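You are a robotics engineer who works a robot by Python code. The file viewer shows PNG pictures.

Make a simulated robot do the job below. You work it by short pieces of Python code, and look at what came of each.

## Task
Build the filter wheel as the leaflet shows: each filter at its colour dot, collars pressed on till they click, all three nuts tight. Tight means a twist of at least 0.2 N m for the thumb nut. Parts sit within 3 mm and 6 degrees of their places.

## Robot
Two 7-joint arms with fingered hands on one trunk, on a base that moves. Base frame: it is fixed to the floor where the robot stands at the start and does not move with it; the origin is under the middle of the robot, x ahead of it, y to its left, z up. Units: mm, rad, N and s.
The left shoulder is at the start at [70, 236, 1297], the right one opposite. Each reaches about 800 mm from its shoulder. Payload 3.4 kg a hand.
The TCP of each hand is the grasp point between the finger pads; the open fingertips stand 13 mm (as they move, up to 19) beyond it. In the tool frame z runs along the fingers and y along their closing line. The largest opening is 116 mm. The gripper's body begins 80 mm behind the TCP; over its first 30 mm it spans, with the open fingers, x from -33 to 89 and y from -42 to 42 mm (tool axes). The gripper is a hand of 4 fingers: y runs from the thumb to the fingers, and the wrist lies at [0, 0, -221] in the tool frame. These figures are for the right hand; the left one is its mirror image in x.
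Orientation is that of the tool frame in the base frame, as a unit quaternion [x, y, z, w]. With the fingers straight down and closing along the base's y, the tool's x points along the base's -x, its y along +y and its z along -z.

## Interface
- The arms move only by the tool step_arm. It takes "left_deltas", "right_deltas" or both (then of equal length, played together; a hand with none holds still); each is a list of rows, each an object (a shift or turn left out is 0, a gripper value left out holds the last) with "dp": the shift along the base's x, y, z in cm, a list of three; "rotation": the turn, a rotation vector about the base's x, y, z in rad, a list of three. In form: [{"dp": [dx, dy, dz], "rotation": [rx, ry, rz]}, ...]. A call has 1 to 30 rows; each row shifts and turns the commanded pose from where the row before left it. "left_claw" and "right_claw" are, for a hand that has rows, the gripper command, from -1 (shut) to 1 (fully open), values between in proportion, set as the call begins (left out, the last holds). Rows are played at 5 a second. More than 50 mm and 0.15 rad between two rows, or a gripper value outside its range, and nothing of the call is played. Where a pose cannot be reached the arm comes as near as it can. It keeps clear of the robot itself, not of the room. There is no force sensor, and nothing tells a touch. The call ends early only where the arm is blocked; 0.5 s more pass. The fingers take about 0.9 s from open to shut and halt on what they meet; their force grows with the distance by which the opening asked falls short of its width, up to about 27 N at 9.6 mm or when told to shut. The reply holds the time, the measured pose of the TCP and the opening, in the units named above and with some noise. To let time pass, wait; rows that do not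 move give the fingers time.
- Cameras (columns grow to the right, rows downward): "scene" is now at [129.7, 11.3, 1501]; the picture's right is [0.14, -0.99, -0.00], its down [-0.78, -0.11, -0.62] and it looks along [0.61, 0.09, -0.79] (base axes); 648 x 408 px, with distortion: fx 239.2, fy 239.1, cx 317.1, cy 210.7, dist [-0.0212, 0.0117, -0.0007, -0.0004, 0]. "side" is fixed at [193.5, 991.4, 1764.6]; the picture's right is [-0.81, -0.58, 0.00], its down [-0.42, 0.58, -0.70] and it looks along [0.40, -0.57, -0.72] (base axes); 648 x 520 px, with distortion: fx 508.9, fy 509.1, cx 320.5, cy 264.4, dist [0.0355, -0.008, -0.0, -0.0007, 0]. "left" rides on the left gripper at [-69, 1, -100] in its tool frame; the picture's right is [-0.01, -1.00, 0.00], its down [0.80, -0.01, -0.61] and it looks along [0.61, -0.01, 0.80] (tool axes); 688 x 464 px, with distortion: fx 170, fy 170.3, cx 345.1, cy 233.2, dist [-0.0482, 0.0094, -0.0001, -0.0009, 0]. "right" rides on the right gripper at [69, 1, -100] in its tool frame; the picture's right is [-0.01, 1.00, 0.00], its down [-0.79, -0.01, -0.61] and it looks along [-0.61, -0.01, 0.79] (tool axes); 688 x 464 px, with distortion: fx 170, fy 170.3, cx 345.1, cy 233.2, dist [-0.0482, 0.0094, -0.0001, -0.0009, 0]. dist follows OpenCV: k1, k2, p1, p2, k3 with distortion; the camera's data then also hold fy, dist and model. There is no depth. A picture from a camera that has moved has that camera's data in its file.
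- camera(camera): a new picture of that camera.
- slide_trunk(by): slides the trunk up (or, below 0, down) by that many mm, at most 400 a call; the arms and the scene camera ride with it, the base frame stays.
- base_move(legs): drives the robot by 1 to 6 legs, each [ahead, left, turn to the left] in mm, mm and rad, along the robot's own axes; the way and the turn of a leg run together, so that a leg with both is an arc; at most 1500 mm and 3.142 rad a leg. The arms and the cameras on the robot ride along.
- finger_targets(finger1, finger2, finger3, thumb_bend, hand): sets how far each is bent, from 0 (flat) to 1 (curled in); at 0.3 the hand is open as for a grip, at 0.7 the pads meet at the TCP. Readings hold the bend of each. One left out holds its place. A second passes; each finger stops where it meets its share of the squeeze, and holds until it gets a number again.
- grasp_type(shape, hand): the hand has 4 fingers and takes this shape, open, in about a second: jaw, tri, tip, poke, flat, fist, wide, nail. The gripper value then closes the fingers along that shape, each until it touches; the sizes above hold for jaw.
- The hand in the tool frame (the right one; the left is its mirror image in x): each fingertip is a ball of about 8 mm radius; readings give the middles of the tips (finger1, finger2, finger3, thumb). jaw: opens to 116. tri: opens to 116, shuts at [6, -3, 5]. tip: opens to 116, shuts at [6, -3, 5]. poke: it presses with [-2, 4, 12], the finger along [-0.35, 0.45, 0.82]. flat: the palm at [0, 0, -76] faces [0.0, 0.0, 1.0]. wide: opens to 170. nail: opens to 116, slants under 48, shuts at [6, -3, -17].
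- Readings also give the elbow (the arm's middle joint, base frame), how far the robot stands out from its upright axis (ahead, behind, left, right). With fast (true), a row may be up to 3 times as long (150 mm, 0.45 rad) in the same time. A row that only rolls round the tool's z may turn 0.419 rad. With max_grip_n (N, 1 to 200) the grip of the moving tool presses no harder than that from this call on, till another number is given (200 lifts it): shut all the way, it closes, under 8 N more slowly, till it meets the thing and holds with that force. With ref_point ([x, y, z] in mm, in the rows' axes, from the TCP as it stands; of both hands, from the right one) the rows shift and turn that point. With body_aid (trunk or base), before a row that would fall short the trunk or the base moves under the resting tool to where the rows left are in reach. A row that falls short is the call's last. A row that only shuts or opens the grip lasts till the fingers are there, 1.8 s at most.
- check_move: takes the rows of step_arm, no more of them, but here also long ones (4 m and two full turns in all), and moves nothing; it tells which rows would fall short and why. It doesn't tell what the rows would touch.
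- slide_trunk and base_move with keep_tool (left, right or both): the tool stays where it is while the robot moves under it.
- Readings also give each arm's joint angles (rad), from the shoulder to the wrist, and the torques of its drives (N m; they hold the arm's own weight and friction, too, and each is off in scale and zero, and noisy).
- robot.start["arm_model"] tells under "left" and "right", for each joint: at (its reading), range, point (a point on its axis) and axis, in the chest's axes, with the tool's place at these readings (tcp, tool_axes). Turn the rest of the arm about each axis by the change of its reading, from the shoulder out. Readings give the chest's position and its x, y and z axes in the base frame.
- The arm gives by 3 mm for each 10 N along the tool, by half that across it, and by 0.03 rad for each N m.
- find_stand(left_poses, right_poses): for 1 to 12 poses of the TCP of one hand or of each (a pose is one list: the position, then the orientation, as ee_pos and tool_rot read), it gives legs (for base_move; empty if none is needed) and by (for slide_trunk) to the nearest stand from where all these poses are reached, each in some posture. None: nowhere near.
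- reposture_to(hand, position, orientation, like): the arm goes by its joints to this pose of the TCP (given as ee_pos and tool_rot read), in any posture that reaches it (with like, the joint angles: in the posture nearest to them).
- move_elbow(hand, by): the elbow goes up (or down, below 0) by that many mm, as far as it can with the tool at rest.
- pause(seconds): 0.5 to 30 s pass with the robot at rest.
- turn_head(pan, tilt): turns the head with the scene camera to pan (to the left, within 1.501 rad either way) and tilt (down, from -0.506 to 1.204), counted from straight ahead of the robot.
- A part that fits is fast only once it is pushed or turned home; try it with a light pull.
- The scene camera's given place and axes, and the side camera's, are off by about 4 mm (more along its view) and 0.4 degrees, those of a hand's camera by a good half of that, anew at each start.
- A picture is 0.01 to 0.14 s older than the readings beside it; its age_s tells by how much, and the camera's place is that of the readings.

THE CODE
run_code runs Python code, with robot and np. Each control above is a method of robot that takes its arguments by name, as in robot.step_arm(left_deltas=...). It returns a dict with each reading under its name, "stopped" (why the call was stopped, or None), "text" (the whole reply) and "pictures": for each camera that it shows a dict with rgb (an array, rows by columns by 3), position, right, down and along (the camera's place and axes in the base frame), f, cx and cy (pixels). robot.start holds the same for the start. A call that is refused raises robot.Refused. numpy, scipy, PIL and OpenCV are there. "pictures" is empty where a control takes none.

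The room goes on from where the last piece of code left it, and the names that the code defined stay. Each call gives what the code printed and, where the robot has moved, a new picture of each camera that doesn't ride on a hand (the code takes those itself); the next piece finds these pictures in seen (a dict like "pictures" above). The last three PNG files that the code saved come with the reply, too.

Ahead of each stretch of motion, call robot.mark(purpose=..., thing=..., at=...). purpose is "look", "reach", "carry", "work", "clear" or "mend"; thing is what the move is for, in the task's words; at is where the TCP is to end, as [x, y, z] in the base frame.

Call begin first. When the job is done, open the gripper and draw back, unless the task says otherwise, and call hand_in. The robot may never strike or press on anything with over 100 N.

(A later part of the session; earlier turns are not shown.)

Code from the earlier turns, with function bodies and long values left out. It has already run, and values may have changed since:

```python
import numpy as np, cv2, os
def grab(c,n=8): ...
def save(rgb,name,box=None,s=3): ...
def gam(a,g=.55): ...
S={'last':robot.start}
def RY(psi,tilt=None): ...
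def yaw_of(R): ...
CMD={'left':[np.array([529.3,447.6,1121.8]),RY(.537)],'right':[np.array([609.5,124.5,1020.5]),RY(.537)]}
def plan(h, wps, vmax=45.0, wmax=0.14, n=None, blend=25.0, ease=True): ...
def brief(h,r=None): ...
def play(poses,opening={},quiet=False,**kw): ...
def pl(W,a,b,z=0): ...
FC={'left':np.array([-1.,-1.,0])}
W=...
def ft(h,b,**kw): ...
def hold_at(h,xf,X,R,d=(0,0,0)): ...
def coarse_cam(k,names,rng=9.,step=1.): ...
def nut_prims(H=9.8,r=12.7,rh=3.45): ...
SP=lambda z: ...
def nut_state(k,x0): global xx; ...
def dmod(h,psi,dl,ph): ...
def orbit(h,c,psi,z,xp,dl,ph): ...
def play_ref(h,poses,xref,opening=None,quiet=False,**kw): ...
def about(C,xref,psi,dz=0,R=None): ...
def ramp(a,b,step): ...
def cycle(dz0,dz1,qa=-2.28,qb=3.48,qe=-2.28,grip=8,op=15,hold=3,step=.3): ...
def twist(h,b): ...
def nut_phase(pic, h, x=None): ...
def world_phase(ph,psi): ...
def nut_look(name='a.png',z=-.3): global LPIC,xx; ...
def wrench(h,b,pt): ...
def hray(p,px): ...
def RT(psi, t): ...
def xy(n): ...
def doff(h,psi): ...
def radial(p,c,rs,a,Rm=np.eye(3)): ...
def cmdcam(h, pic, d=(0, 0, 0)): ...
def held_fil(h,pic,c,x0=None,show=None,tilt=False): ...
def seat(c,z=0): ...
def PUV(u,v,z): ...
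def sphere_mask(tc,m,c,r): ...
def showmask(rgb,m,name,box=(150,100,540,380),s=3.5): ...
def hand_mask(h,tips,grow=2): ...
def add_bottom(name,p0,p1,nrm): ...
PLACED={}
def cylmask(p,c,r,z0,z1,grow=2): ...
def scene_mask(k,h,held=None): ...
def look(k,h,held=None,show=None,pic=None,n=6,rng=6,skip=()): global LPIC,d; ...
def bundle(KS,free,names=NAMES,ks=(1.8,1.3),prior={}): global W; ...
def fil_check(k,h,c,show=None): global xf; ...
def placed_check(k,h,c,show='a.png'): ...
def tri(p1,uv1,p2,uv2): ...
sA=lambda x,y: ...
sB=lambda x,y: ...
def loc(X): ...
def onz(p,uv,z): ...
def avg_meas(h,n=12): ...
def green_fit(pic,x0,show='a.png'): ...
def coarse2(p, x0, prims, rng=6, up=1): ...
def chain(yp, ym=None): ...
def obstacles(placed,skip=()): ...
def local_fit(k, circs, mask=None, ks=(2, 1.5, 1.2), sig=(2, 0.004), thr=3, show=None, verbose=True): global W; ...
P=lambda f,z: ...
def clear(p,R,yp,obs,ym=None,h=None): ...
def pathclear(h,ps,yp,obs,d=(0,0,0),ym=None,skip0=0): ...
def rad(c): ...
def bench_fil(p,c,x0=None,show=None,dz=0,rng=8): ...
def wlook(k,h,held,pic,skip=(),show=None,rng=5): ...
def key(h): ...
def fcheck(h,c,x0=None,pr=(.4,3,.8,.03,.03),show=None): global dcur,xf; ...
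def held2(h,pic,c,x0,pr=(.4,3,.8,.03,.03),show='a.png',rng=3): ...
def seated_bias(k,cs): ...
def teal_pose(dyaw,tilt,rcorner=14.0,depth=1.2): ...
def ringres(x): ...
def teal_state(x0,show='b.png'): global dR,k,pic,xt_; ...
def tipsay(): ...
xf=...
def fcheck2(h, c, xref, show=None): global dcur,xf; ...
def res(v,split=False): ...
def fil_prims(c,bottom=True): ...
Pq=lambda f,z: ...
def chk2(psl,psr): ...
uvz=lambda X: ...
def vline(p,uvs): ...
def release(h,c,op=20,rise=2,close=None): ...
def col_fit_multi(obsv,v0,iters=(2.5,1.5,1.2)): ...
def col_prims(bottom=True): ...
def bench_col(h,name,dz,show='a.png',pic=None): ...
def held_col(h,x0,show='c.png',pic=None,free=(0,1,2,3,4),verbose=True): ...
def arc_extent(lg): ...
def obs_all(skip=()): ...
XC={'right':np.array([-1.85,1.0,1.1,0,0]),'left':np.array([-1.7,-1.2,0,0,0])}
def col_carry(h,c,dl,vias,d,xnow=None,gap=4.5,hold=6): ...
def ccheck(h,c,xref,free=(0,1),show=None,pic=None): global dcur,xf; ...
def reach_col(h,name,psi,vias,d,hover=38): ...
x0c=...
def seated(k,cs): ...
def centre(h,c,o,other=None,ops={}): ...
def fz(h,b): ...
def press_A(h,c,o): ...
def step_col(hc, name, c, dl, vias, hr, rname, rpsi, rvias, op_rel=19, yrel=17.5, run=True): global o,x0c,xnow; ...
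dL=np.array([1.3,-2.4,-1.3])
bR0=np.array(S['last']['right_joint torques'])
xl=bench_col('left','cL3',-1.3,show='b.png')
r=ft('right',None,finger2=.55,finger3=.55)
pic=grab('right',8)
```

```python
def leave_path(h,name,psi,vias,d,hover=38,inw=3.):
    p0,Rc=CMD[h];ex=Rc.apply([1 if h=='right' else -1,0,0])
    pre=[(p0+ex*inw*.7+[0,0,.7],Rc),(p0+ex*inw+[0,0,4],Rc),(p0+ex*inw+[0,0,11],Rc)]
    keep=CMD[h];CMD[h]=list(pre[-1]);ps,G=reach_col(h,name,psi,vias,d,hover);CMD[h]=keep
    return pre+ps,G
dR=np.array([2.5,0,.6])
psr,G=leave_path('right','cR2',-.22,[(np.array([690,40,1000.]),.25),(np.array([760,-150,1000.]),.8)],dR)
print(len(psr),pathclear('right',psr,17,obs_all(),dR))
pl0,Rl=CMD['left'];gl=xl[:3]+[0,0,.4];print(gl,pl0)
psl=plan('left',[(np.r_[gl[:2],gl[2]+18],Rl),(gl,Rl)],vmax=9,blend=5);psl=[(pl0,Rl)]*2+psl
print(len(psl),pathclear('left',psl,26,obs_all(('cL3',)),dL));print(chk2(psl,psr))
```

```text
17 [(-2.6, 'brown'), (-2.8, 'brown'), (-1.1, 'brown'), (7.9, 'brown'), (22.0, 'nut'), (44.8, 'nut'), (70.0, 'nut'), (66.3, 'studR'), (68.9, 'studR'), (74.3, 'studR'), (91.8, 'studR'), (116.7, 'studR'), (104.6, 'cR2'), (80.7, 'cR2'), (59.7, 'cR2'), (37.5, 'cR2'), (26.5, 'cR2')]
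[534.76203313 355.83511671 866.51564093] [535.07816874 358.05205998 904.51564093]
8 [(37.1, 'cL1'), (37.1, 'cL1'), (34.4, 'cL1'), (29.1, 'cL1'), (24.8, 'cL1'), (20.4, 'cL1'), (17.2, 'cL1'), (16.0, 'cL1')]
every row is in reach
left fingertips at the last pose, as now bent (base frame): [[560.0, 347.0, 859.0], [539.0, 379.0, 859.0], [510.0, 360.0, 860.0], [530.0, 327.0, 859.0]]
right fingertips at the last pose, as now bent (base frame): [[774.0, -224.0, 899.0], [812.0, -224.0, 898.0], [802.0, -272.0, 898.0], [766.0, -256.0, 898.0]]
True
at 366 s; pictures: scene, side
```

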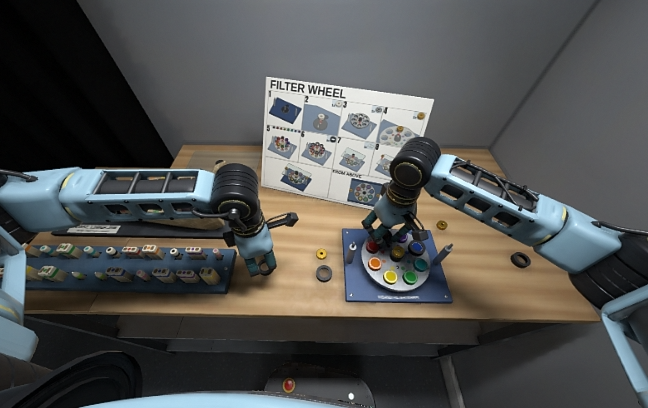

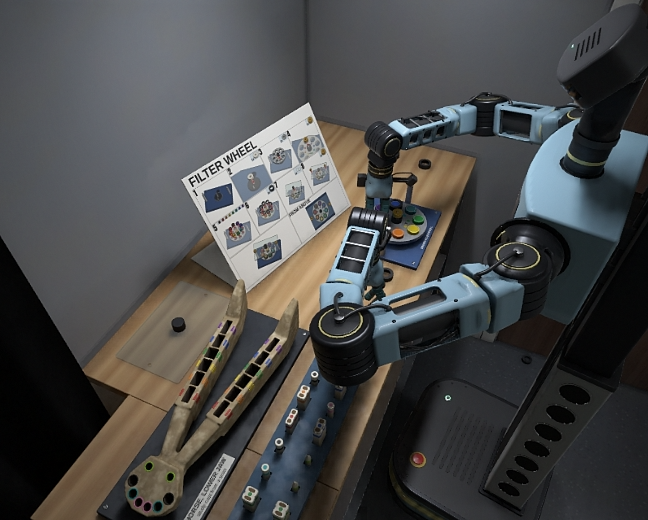

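```python
psr,G=leave_path('right','cR2',-.22,[(np.array([700,20,955.]),.25),(np.array([770,-170,950.]),.8)],dR)
print(len(psr),pathclear('right',psr,24,obs_all(),dR)[3:])
robot.mark(purpose='reach',thing='collar',at=gl.tolist())
r=play({'left':psl,'right':psr},{'left':36},max_grip_n=30)
xr=bench_col('right','cR2',.6,show='a.png')
xnow=held_col('left',XC['left'],free=(0,1,2),show='b.png');print(xnow,XC)
```

```text
16 [(10.1, 'red'), (21.0, 'nut'), (28.1, 'nut'), (41.6, 'purple'), (45.9, 'blue'), (57.4, 'postR'), (68.1, 'postR'), (73.6, 'nutR'), (79.0, 'cR2'), (65.5, 'cR2'), (57.2, 'cR2'), (38.4, 'cR2'), (27.8, 'cR2')]
left t 371.3 pos [533.1 353.8 863.9] err [-1.7 -2.  -2.6] rerr [ 0.004 -0.     0.001] yaw -0.999 open 36.8 
  q [1.344, 0.972, -1.724, 2.227, -1.89, 1.388, -1.34] tq [9.37, 1.14, 4.23, 1.39, 0.05, 0.02, 0.01] 
  elbow [408.9, 623.3, 1152.5] tips [[-19.6, 26.1, 4.8], [19.4, 26.0, 5.2], [18.3, -25.5, 3.5], [-18.5, -26.6, 4.3]] [0.58, 0.58, 0.58, 0.57]
right t 371.3 pos [ 787.  -243.4  902.3] err [-2.5  1.3 -0.3] rerr [ 0.002 -0.004  0.006] yaw -0.214 open 19.1 
  q [1.244, 0.873, -1.204, 0.949, 1.337, -1.536, -1.248] tq [11.71, 2.0, 4.86, 0.61, 0.0, 0.09, -0.17] 
  elbow [481.6, -247.9, 1140.5] tips [[18.9, 17.0, 5.0], [-19.2, 28.7, 5.3], [-18.7, -29.6, 5.0], [18.9, -17.1, 4.9]] [0.64, 0.55, 0.55, 0.64]
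fit [ 789.036 -245.156  864.216    0.       0.   ] sd [0.029 0.039] n [67, 50, 34] med px 0.081
cR2 from cmd [ -0.42  -0.5  -38.4 ] from map [-2.92 -0.5 ]
fit [-1.041 -0.464 -0.576  0.     0.   ] sd [0.055 0.022 0.091] n [131, 84, 43] med px 0.098
[-1.04132844 -0.46392515 -0.5757806   0.          0.        ] {'right': array([-1.7,  1.1,  0.8,  0. ,  0. ]), 'left': array([-1.  , -0.95,  0.  ,  0.  ,  0.  ])}
at 371 s; pictures: scene, side, a.png, b.png
```

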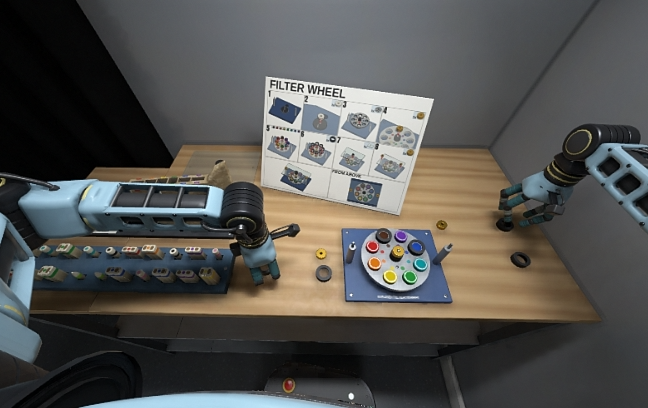

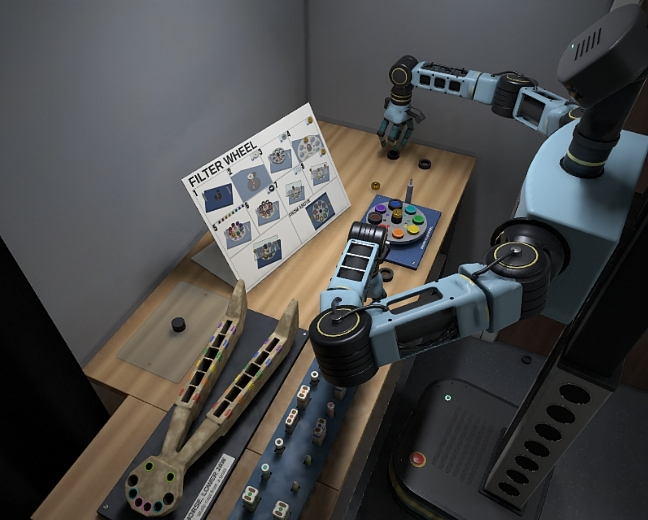

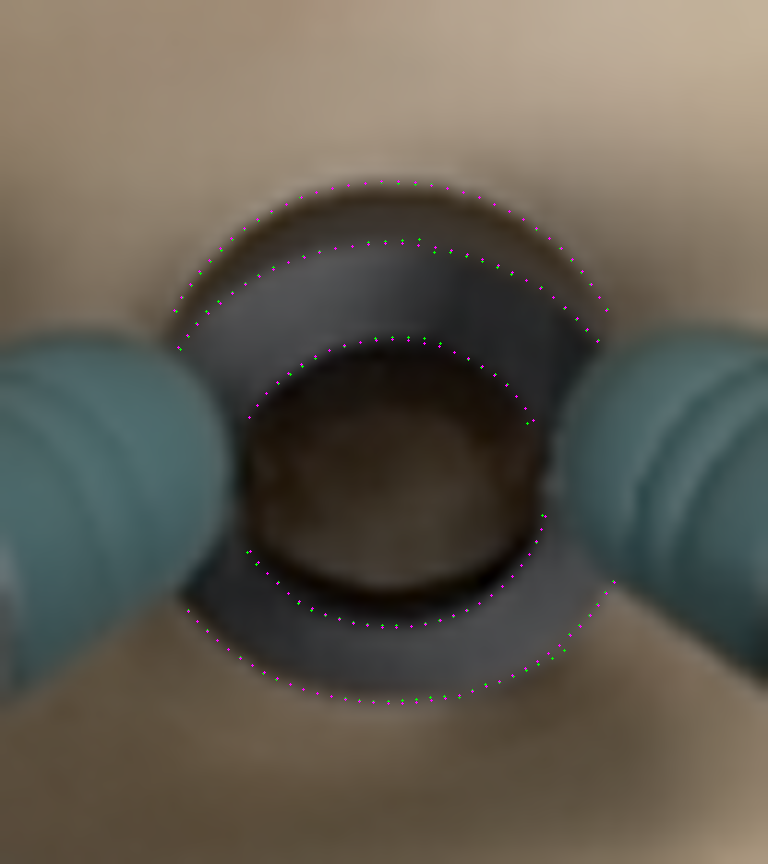

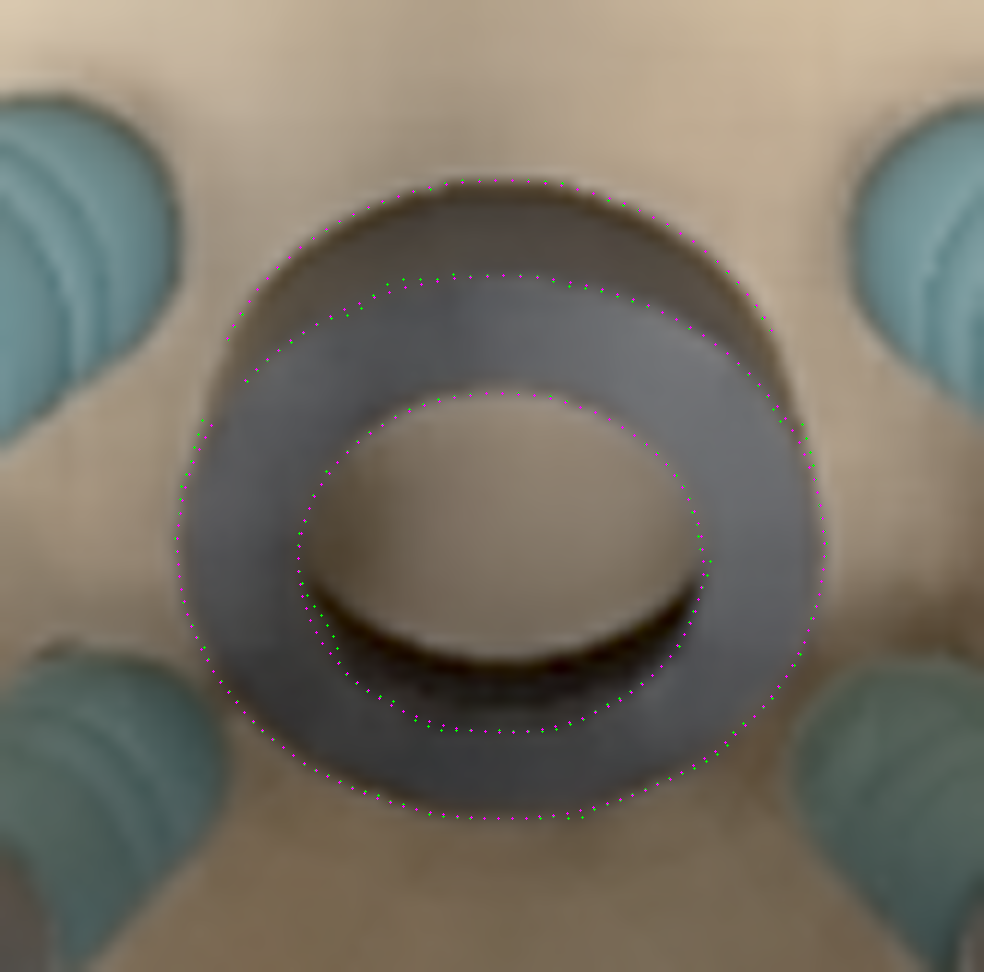

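```python
print(pl(W,0,105),pl(W,0,-105))
for dl in(-.16,-.08,0,.08):
    psc,tg=col_carry('left','orange',dl,[(np.array([535,270,965.]),.3),(np.array([560,140,965.]),.85)],dL,xnow)
    print(dl,len(psc),pathclear('left',psc,16,obs_all(('cL3',)),dL)[6:], clear(tg+dL-[0,0,15],psc[-1][1],14,obs_all(('cL3','orange','red','yellow')),h='left'))
```

```text
[592.46026005 160.2987982  862.74567606] [633.51958267 -45.64811735 862.74567606]
-0.16 18 [(23.0, 'cL1'), (28.9, 'cL1'), (41.8, 'cL1'), (65.2, 'cL1'), (77.0, 'cL4'), (71.3, 'postL'), (37.4, 'studL'), (7.1, 'studL'), (3.6, 'studL'), (-0.0, 'studL'), (5.6, 'studL'), (6.4, 'yellow')] (10.6, 'postL')
-0.08 18 [(23.0, 'cL1'), (28.9, 'cL1'), (41.9, 'cL1'), (65.3, 'cL1'), (76.9, 'cL4'), (71.8, 'postL'), (38.1, 'studL'), (7.4, 'studL'), (3.0, 'studL'), (0.7, 'studL'), (3.6, 'studL'), (7.0, 'yellow')] (7.5, 'postL')
0 18 [(23.0, 'cL1'), (28.9, 'cL1'), (41.9, 'cL1'), (65.4, 'cL1'), (76.9, 'cL4'), (71.4, 'postL'), (38.9, 'studL'), (7.7, 'studL'), (2.6, 'studL'), (1.1, 'studL'), (1.8, 'studL'), (6.2, 'postL')] (4.2, 'postL')
0.08 18 [(23.0, 'cL1'), (28.9, 'cL1'), (41.9, 'cL1'), (65.5, 'cL1'), (76.8, 'cL4'), (70.8, 'postL'), (39.7, 'studL'), (8.1, 'studL'), (2.3, 'studL'), (1.1, 'studL'), (0.5, 'studL'), (4.2, 'postL')] (1.1, 'postL')
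at 371 s; pictures: none, as the robot has not moved
```

```python
vias=[(np.array([525,260,955.]),.3),(np.array([535,120,955.]),.85)]
o=step_col('left','cL3','orange',-.16,vias,None,None,None,None)
```

```text
on bench [-0.03  0.49 -0.55]
19 [(23.0, 'cL1'), (28.7, 'cL1'), (41.0, 'cL1'), (62.6, 'cL1'), (69.7, 'cL4'), (71.6, 'cL4'), (47.9, 'postL'), (23.1, 'studL'), (16.3, 'studL'), (23.0, 'studL'), (9.1, 'studL'), (9.4, 'studL'), (6.4, 'yellow')]
left t 376.6 pos [581.6 102.3 915.7] err [ 0.4 -4.5 -3.2] rerr [ 0.001 -0.003  0.001] yaw -1.162 open 18.2 
  q [1.428, 0.044, -1.621, 1.578, -1.719, 1.515, -1.257] tq [12.06, -0.5, 5.42, 0.87, -0.08, -0.15, 0.06] 
  elbow [520.9, 404.5, 1160.8] tips [[-19.0, 14.1, 5.0], [18.8, 14.2, 4.2], [18.4, -17.3, 4.8], [-19.5, -16.3, 4.5]] [0.66, 0.65, 0.64, 0.63]
fit [-0.899 -2.572  0.13  -0.016  0.019] sd [0.122 0.038 0.193 0.007 0.005] n [68, 70, 10] med px 0.163
shift in grip [0.03 0.08 0.  ] free fit [-0.991 -2.568  0.001 -0.019  0.017]
==> l53 orange collar bottom [-0.75 -1.02 13.33] top [-0.79 -1.03 26.03] d [ 1.99 -2.95 -2.34]
at 377 s; pictures: scene, side, c.png, b.png
```

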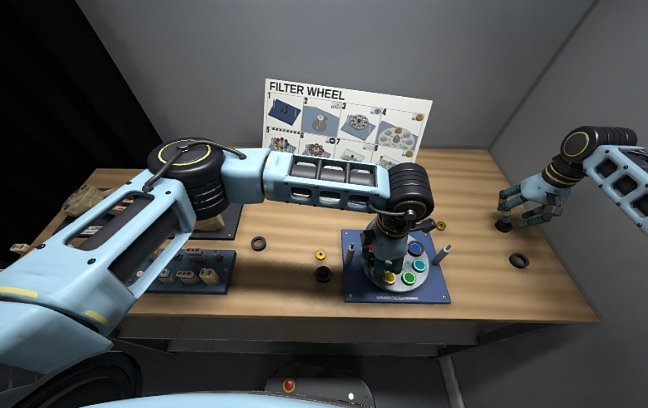

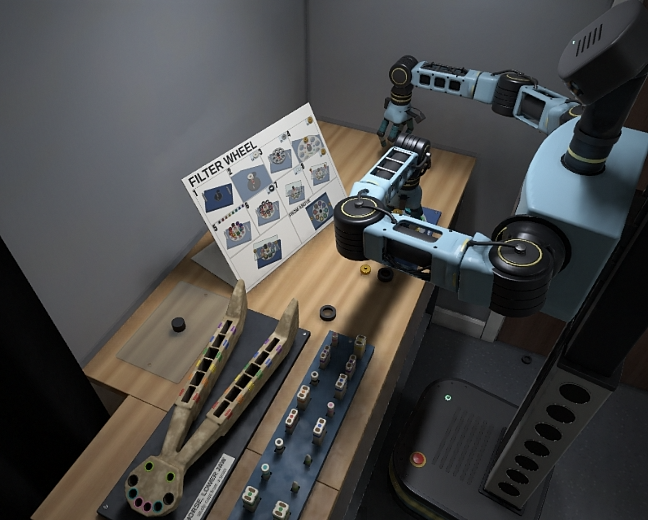

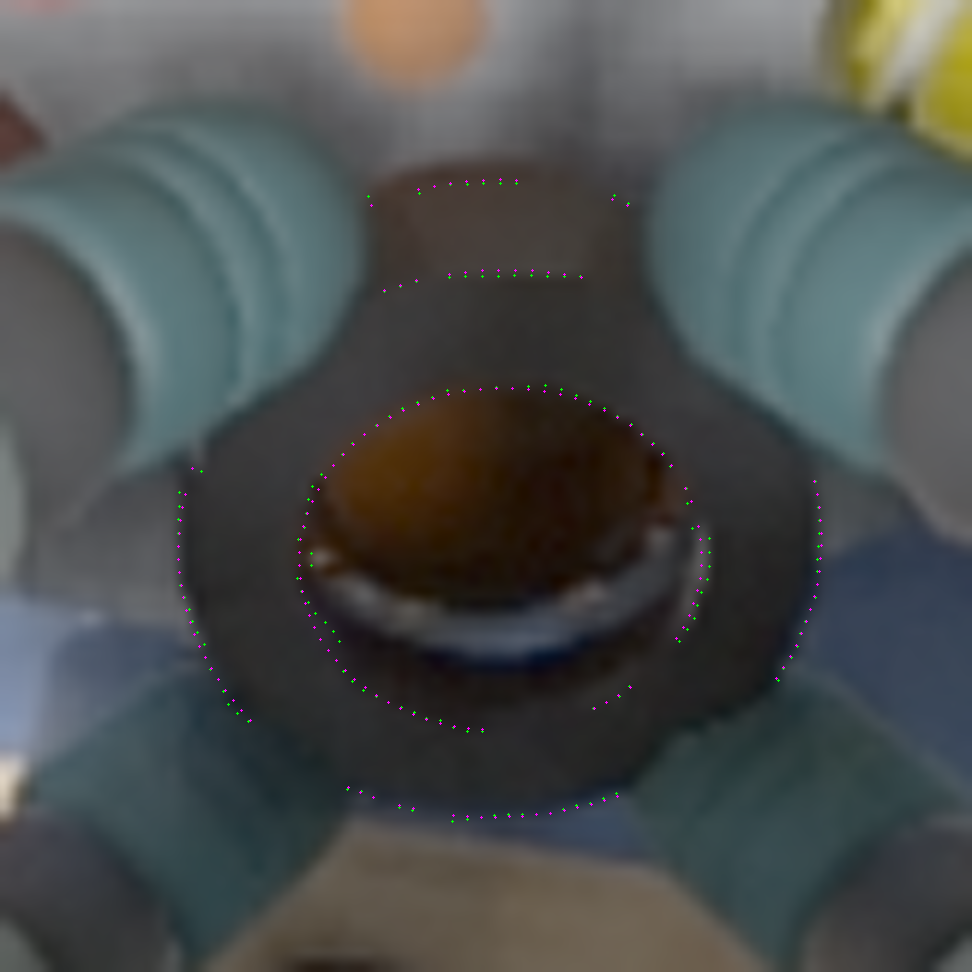

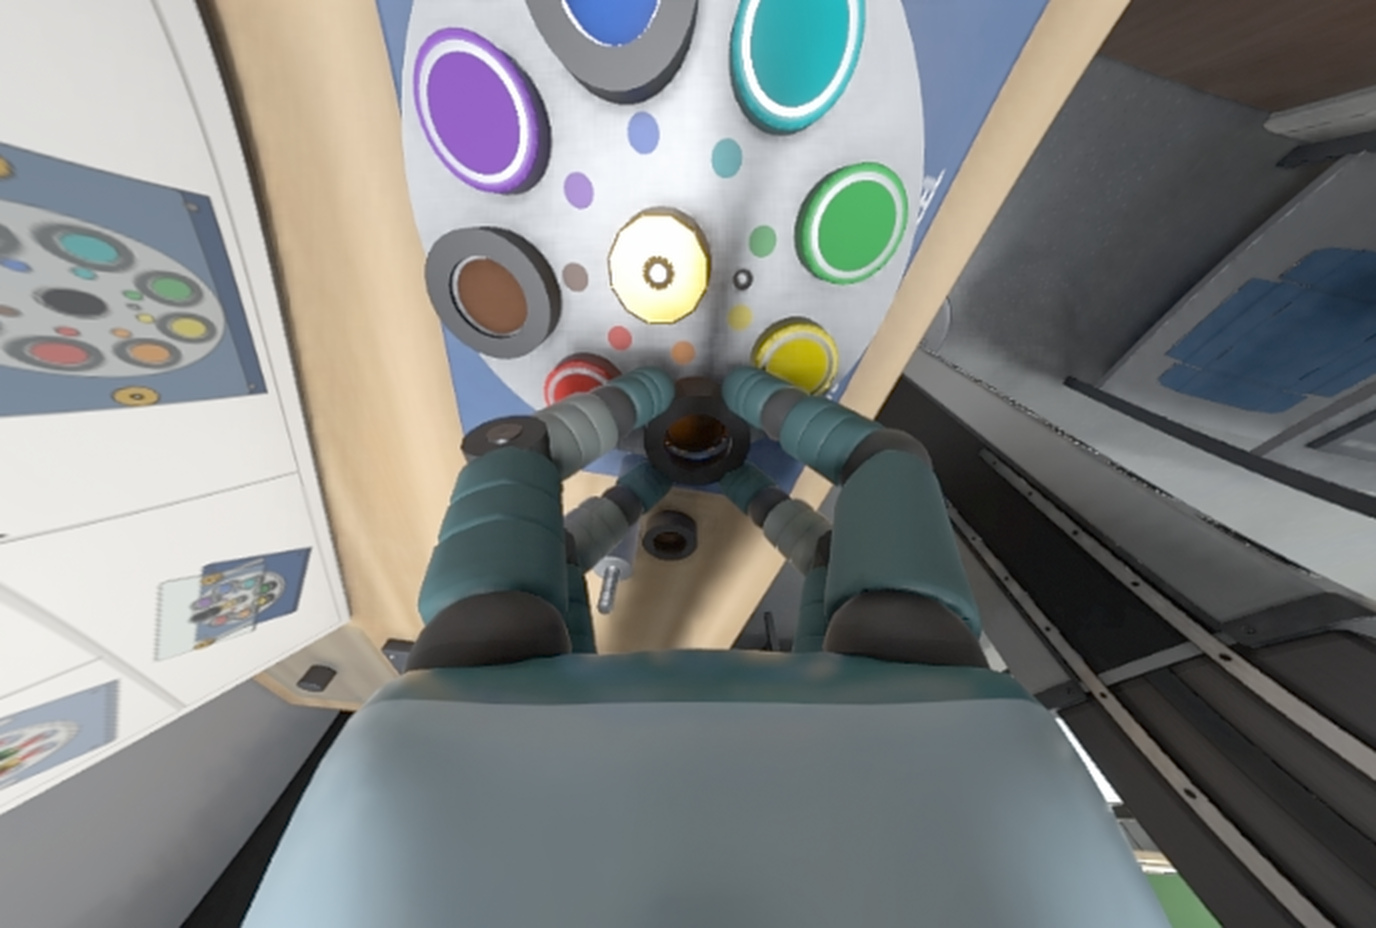

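```python
o=centre('left','orange',o)
```

```text
shift in grip [0.09 0.51 0.  ] free fit [-1.158 -1.97  -0.407  0.022 -0.007]
==> l54 orange collar bottom [-0.03  0.39 11.8 ] top [-0.07  0.38 24.5 ] d [ 1.7  -2.63 -2.04]
at 378 s; pictures: scene, side, a.png
```

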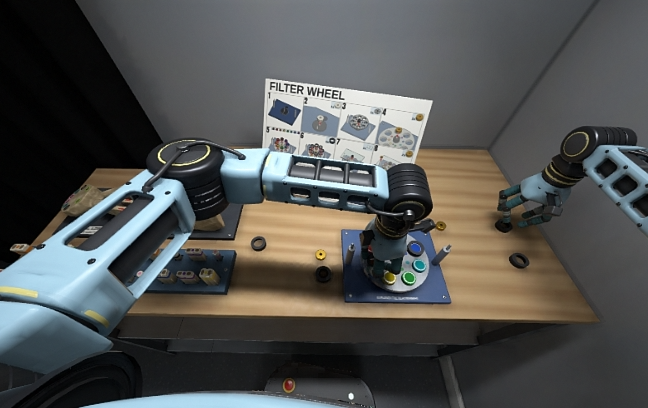

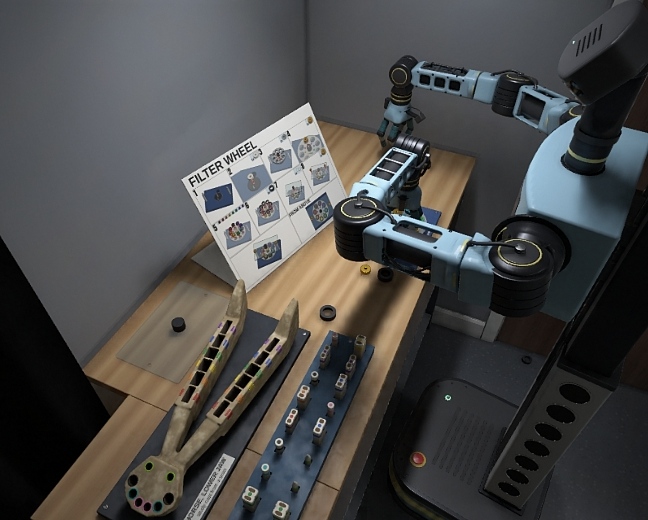

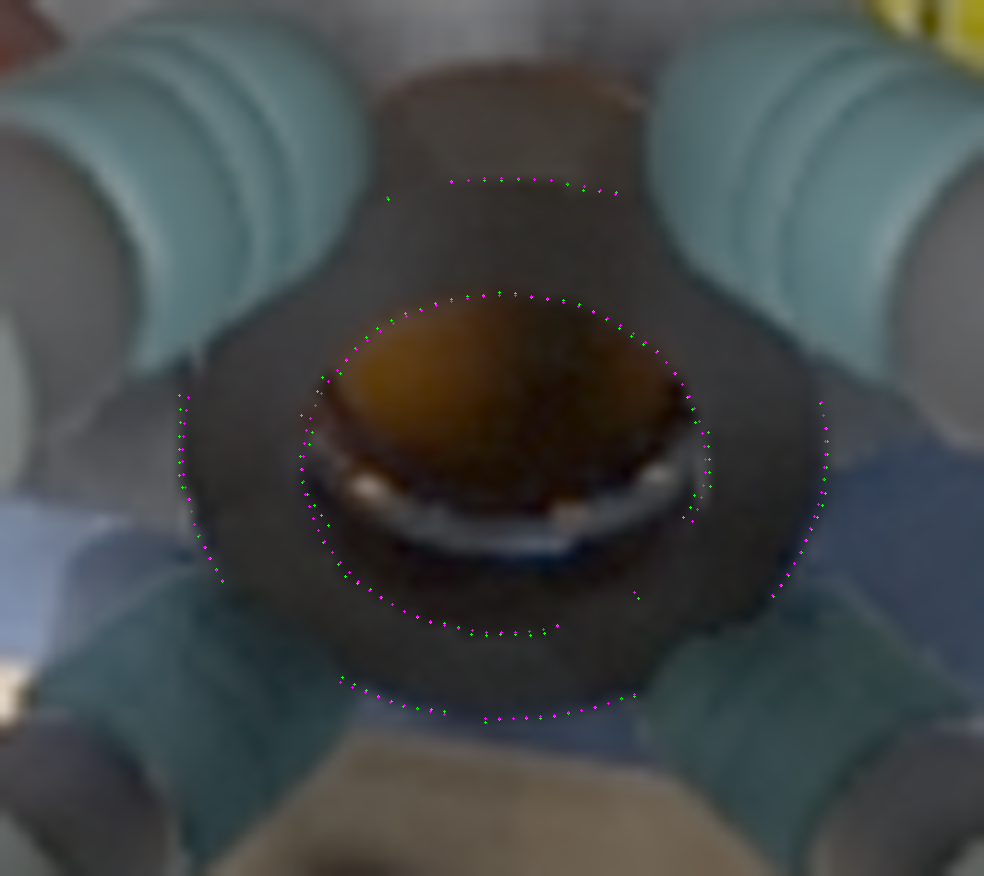

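```python
bL0=np.array(S['last']['left_joint torques']);x0c=np.array([*xf[:3],0,0])
ok=press_A('left','orange',o);brief('left')
```

```text
half on: force [-0.1 -0.   0.1]
shift in grip [ 0.   -0.19 -0.27] free fit [-1.032 -2.172 -0.477  0.019 -0.004]
==> l55 orange collar bottom [-0.53  0.27  6.3 ] top [-0.56  0.27 19.  ] d [ 1.36 -2.44 -1.51]
pressed: force [ 0.4  1.4 -5.5]
shift in grip [ 0.   -0.03 -0.9 ] free fit [-1.068 -2.028 -1.185  0.021 -0.011]
==> l56 orange collar bottom [0.45 0.77 0.27] top [ 0.44  0.78 12.97] d [ 2.21 -1.98  0.53]
pull: force [-0.7  0.3  1.9]
shift in grip [ 0.   -0.4  -0.11] free fit [-0.761 -2.449  0.127  0.005  0.007]
==> l57 orange collar bottom [-0.35  0.13  4.1 ] top [-0.38  0.11 16.8 ] d [ 1.74 -2.51 -1.45]
NOT SURE
left t 381.6 pos [580.5 103.9 907. ] err [-1.3 -3.5 -1.6] rerr [-0.002 -0.003  0.001] yaw -1.162 open 19.8 
  q [1.414, 0.045, -1.637, 1.573, -1.733, 1.496, -1.26] tq [12.71, -1.5, 5.55, 0.49, 0.08, -0.01, -0.01] 
  elbow [519.1, 403.2, 1157.3] tips [[-18.7, 13.6, 4.5], [19.4, 14.3, 3.9], [19.0, -18.0, 4.0], [-18.7, -16.9, 3.5]] [0.66, 0.65, 0.64, 0.62]
at 382 s; pictures: scene, side, a.png
```

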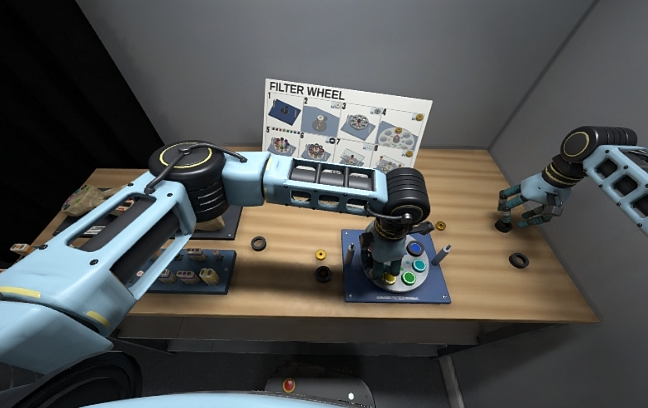

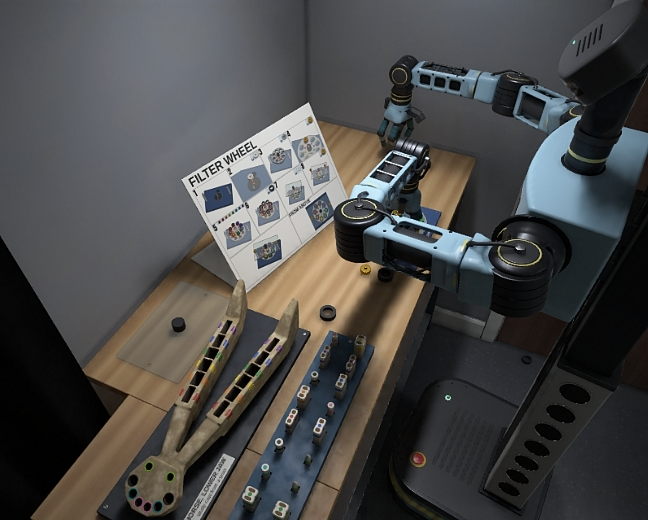

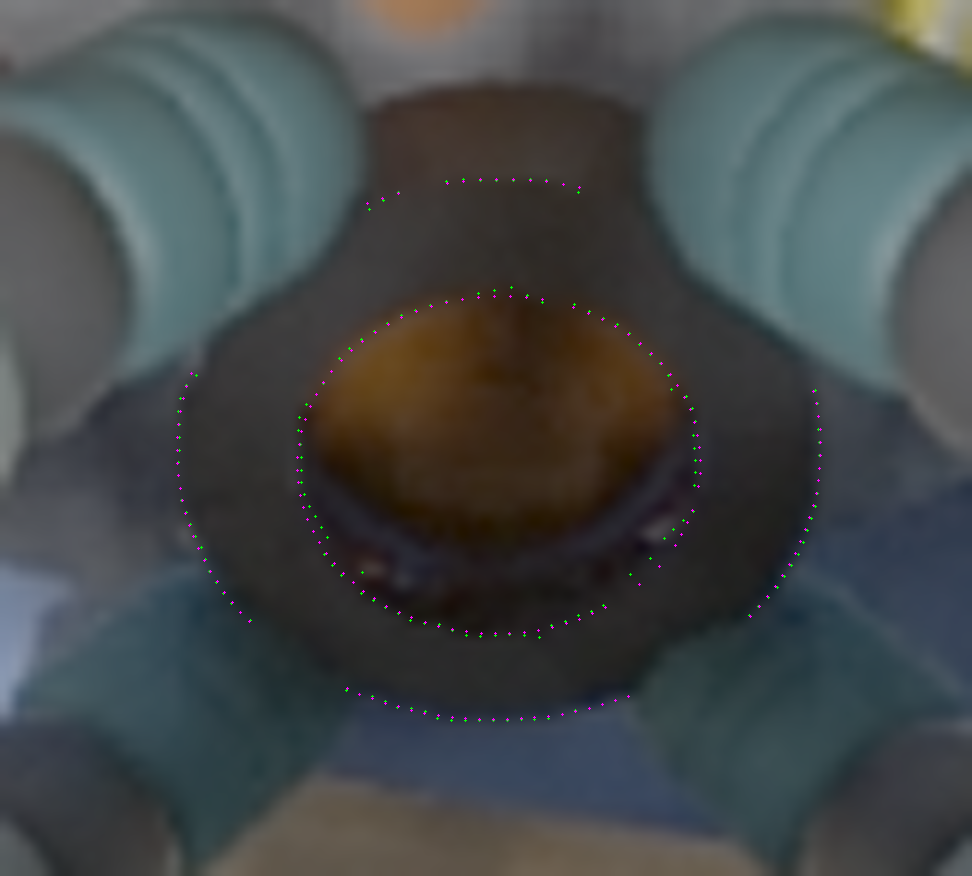

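```python
h='left';p0,Rc=CMD[h];y0=yaw_of(Rc);R1=RY(y0+.09)
off_=xf[:3]-FC[h];off_[2]=0
cpos=p0+Rc.apply(off_);p1=cpos-R1.apply(off_)+[.1,-.3,0];z0=4.1
robot.mark(purpose='work',thing='collar',at=(p1+[0,0,-z0]).tolist())
play({h:[((p0+p1)/2+[0,0,0],RY(y0+.045)),(p1+[0,0,-1],R1)]+[(p1+[0,0,-(z0-z)],R1) for z in(1,-1.2,-3,-4.5,-5.5)]},quiet=True);print('pressed',fz(h,bL0).round(1));brief(h)
o3=ccheck(h,'orange',x0c,free=(1,2),show='a.png')
```

```text
pressed [  1.2   1.5 -10.7]
left t 383.2 pos [581.3 105.8 900.5] err [-0.6 -1.4  1.5] rerr [-0.002  0.001  0.002] yaw -1.071 open 20.4 
  q [1.401, 0.042, -1.642, 1.562, -1.744, 1.491, -1.176] tq [8.38, -1.51, 2.21, 0.48, 0.14, -0.51, -0.07] 
  elbow [519.3, 403.5, 1153.7] tips [[-18.7, 13.6, 4.5], [19.4, 14.3, 3.9], [18.8, -16.7, 4.0], [-19.1, -16.2, 2.7]] [0.66, 0.65, 0.64, 0.63]
shift in grip [ 0.   -0.4  -1.15] free fit [-0.61  -2.504 -0.616 -0.006  0.016]
==> l58 orange collar bottom [-0.07  0.28  0.07] top [-0.09  0.26 12.77] d [ 1.94 -2.06  3.08]
at 383 s; pictures: scene, side, a.png
```

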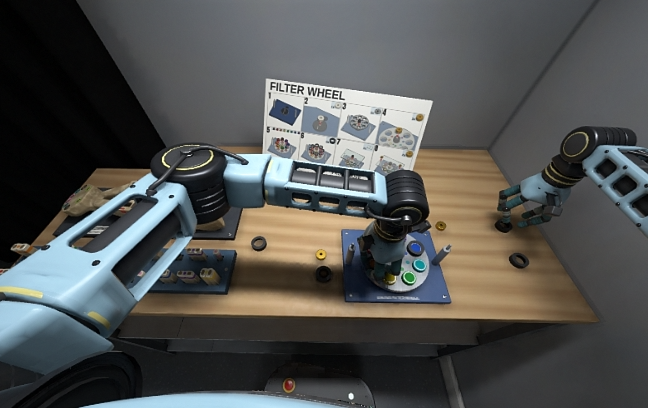

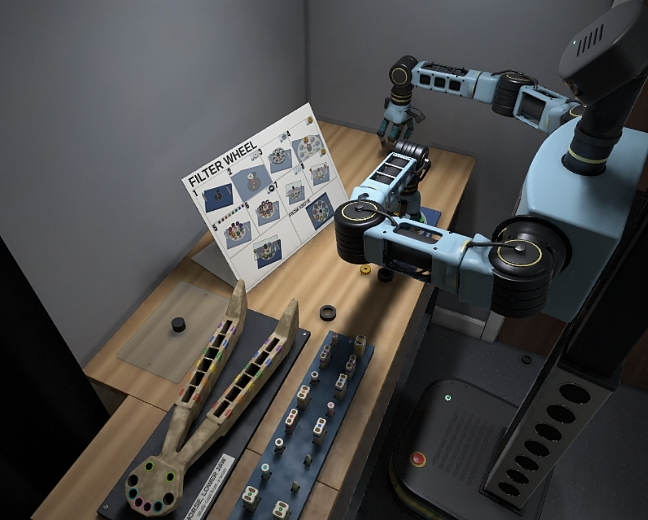

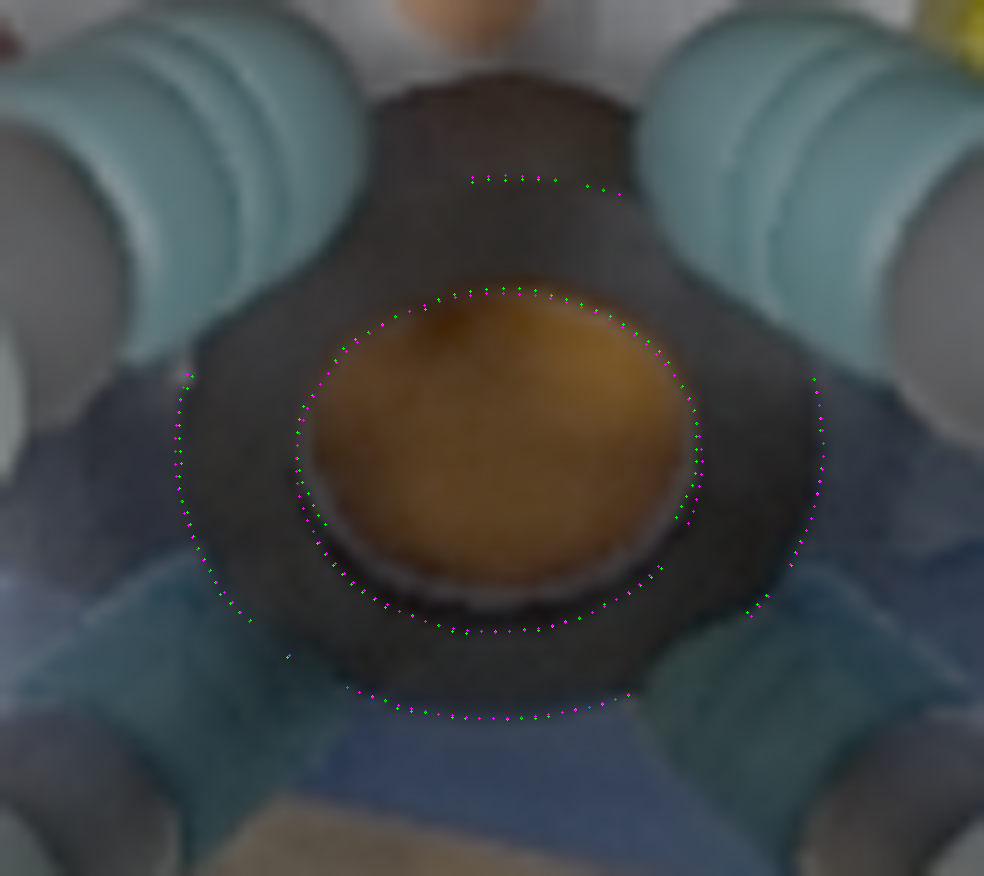

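```python
play({h:[(p1+[0,0,-(z0-z)],R1) for z in(-2.5,.5,2.6)]},quiet=True);print('pull',fz(h,bL0).round(1));brief(h)
o4=ccheck(h,'orange',x0c,free=(1,2),show='a.png')
```

```text
pull [0.1 0.3 7.7]
left t 384.1 pos [581.7 105.2 901.8] err [-0.2 -2.  -5.3] rerr [ 0.002 -0.001 -0.002] yaw -1.075 open 19.8 
  q [1.407, 0.044, -1.639, 1.567, -1.738, 1.496, -1.175] tq [14.66, -1.25, 7.56, 1.27, 0.02, -0.21, 0.02] 
  elbow [520.7, 404.4, 1148.7] tips [[-18.7, 13.6, 4.5], [19.4, 14.3, 3.9], [18.6, -18.3, 3.9], [-19.3, -17.0, 3.7]] [0.66, 0.65, 0.63, 0.63]
shift in grip [ 0.   -0.54  0.24] free fit [-0.982 -2.619  0.239 -0.006  0.012]
==> l59 orange collar bottom [-0.13  0.41 -0.13] top [-0.12  0.38 12.57] d [ 2.02 -1.89 -3.84]
at 384 s; pictures: scene, side, a.png
```

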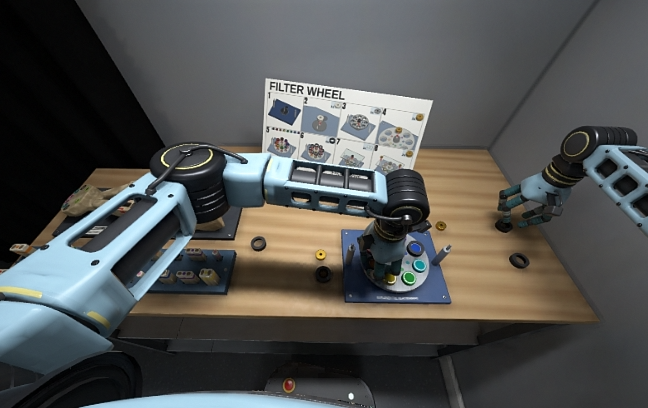

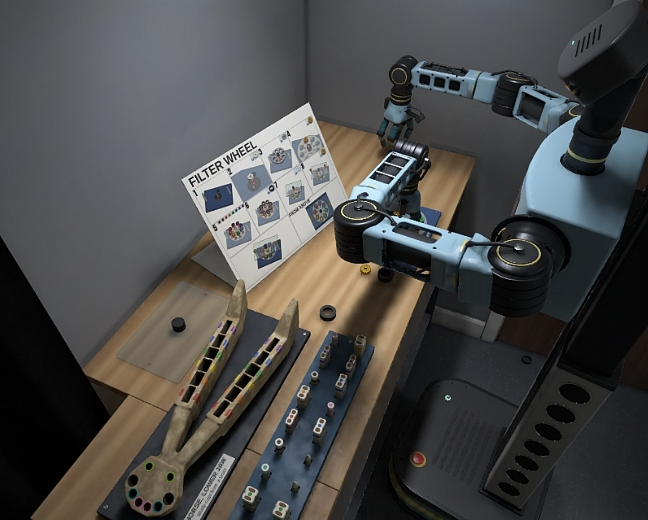

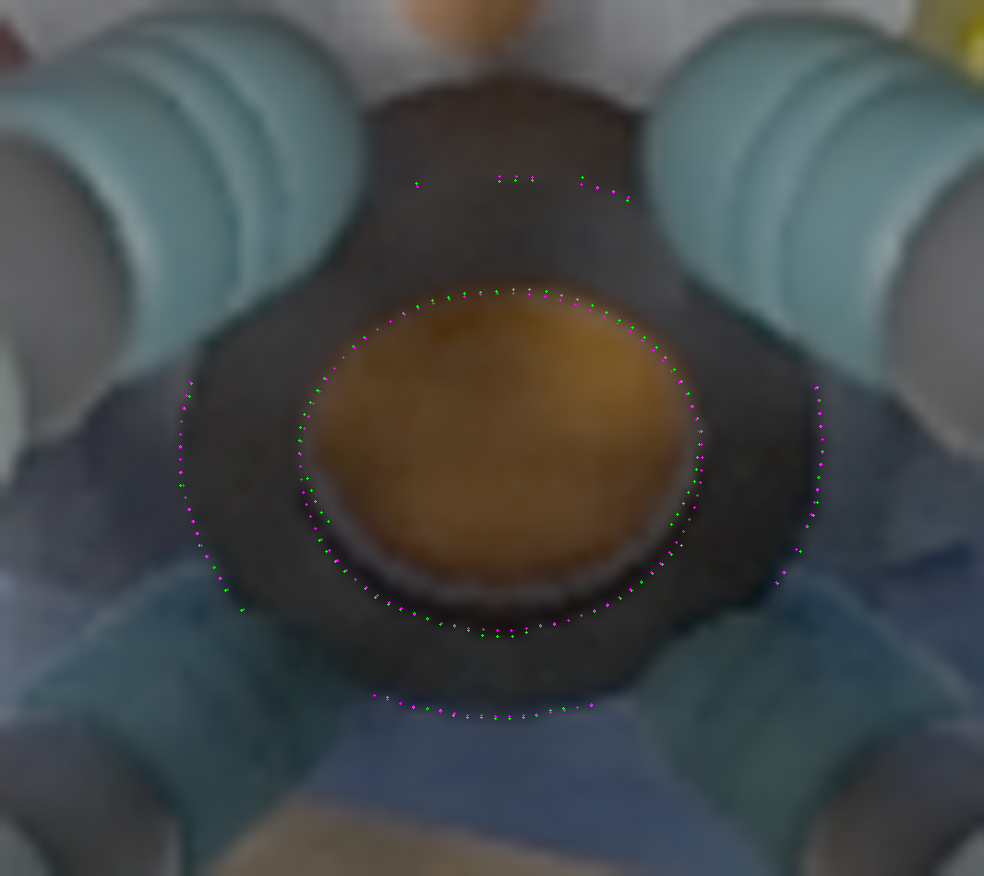

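```python
PLACED['orange']='collar'
def bend_of(y): return float(.7-(abs(y)-8)/140)
def release(h,b):
    T=np.array(S['last'][h+'_fingertips']);yc=T[:,1].mean()
    robot.mark(purpose='clear',thing='collar',at=CMD[h][0].tolist())
    ft(h,None,finger1=bend_of(yc+17),thumb_bend=bend_of(yc-17),finger2=bend_of(yc+27),finger3=bend_of(yc-27));print('force',fz(h,b).round(1))
release('left',bL0)
pic=grab('left',8);save(gam(pic['rgb'],.6)[150:330,250:440],'a.png',s=5)
```

```text
left t 385.6 pos [581.9 104.1 904.8] err [ 0.  -3.1 -2.3] rerr [ 0.002 -0.001 -0.002] yaw -1.075 open 19.1 
  q [1.41, 0.044, -1.635, 1.569, -1.735, 1.499, -1.175] tq [11.73, -1.38, 5.38, 1.3, 0.29, -0.19, 0.0] 
  elbow [521.3, 405.3, 1153.5] tips [[-18.7, 15.9, 5.1], [18.6, 19.1, 4.3], [18.4, -22.4, 5.1], [-19.3, -19.4, 2.1]] [0.65, 0.63, 0.61, 0.6]
force [-0.4  1.5  0.4]
at 386 s; pictures: scene, side, a.png
```

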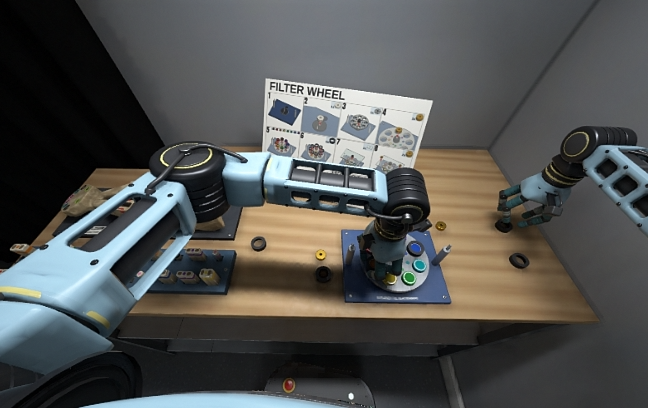

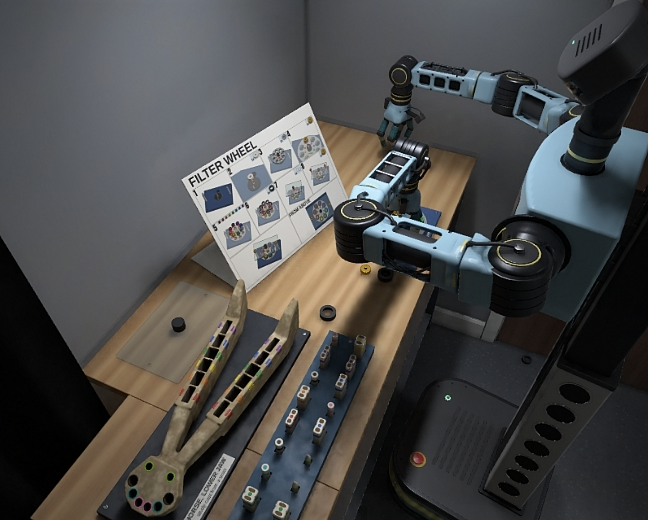

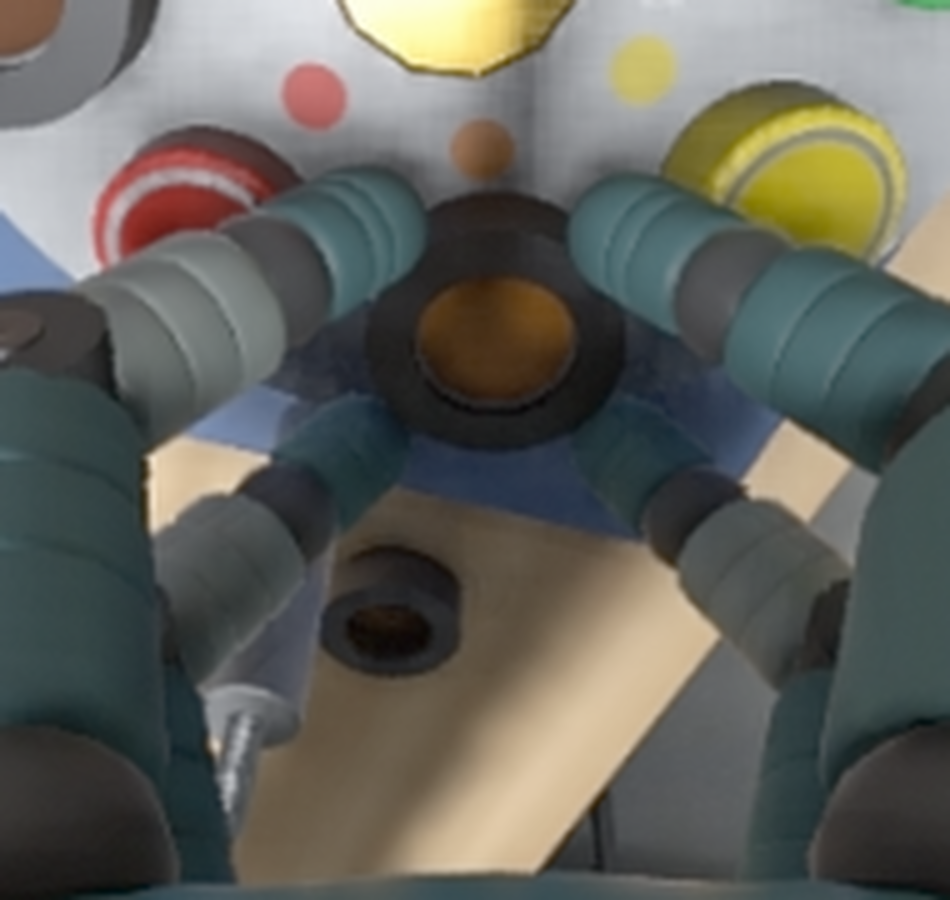

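```python
p0,Rc=CMD['left'];dL=np.array([1.8,-2.5,-1.3]);ex=Rc.apply([-1,0,0])
ob={k:v for k,v in obs_all().items() if k in('postL','studL')}
for y in(20,22,25.5):
    print(y,[clear(p0+dL+ex*s+[0,0,dz],Rc,y,ob,h='left') for s,dz in((0,0),(2,1),(3,4),(3,11),(3,25),(3,40))])
ob={k:v for k,v in obs_all().items() if k in('red','yellow','nut')}
print([clear(p0+dL+ex*s+[0,0,dz],Rc,16,ob,ym=19.4,h='left') for s,dz in((0,0),(2,1),(3,4),(3,11),(3,25),(3,40))])
```

```text
20 [(8.1, 'postL'), (10.1, 'postL'), (11.1, 'postL'), (11.4, 'postL'), (13.1, 'postL'), (17.1, 'postL')]
22 [(8.3, 'postL'), (10.3, 'postL'), (11.3, 'postL'), (11.4, 'postL'), (12.8, 'postL'), (16.3, 'postL')]
25.5 [(8.7, 'postL'), (10.7, 'postL'), (11.7, 'postL'), (11.7, 'postL'), (12.4, 'postL'), (15.1, 'postL')]
[(-2.7, 'yellow'), (-2.1, 'yellow'), (-0.3, 'yellow'), (5.5, 'yellow'), (16.6, 'nut'), (23.6, 'nut')]
at 386 s; pictures: none, as the robot has not moved
```

```python
ob={k:v for k,v in obs_all().items() if k in('blue','brown','nut')}
R_=RY(rad('purple'));ex=R_.apply([1,0,0])
for depth in(4.6,3.5,2.5):
  out=[]
  for s in(0,2,3,3.7,4.5,5.5):
    yi=max(np.sqrt(max(24.8**2-(19+s)**2,0)),7.5);yo=np.sqrt(24.8**2-(19-s)**2)
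    p=seat('purple',12.7-depth+4.5)+ex*s
    out.append((s,round(yi,1),round(yo,1),clear(p,R_,yi,ob,ym=yo,h='right')))
  print(depth,out)
```

```text
4.6 [(0, np.float64(15.9), np.float64(15.9), (-6.7, 'brown')), (2, np.float64(13.2), np.float64(18.1), (-4.4, 'brown')), (3, np.float64(11.4), np.float64(18.9), (-3.2, 'brown')), (3.7, np.float64(10.0), np.float64(19.5), (-2.2, 'brown')), (4.5, np.float64(7.9), np.float64(20.1), (-0.5, 'brown')), (5.5, 7.5, np.float64(20.8), (-0.1, 'brown'))]
3.5 [(0, np.float64(15.9), np.float64(15.9), (-5.7, 'brown')), (2, np.float64(13.2), np.float64(18.1), (-3.9, 'brown')), (3, np.float64(11.4), np.float64(18.9), (-2.3, 'brown')), (3.7, np.float64(10.0), np.float64(19.5), (-1.4, 'brown')), (4.5, np.float64(7.9), np.float64(20.1), (0.1, 'brown')), (5.5, 7.5, np.float64(20.8), (0.6, 'brown'))]
2.5 [(0, np.float64(15.9), np.float64(15.9), (-5.2, 'brown')), (2, np.float64(13.2), np.float64(18.1), (-3.3, 'brown')), (3, np.float64(11.4), np.float64(18.9), (-1.8, 'brown')), (3.7, np.float64(10.0), np.float64(19.5), (-0.7, 'brown')), (4.5, np.float64(7.9), np.float64(20.1), (0.7, 'brown')), (5.5, 7.5, np.float64(20.8), (1.2, 'brown'))]
at 386 s; pictures: none, as the robot has not moved
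```

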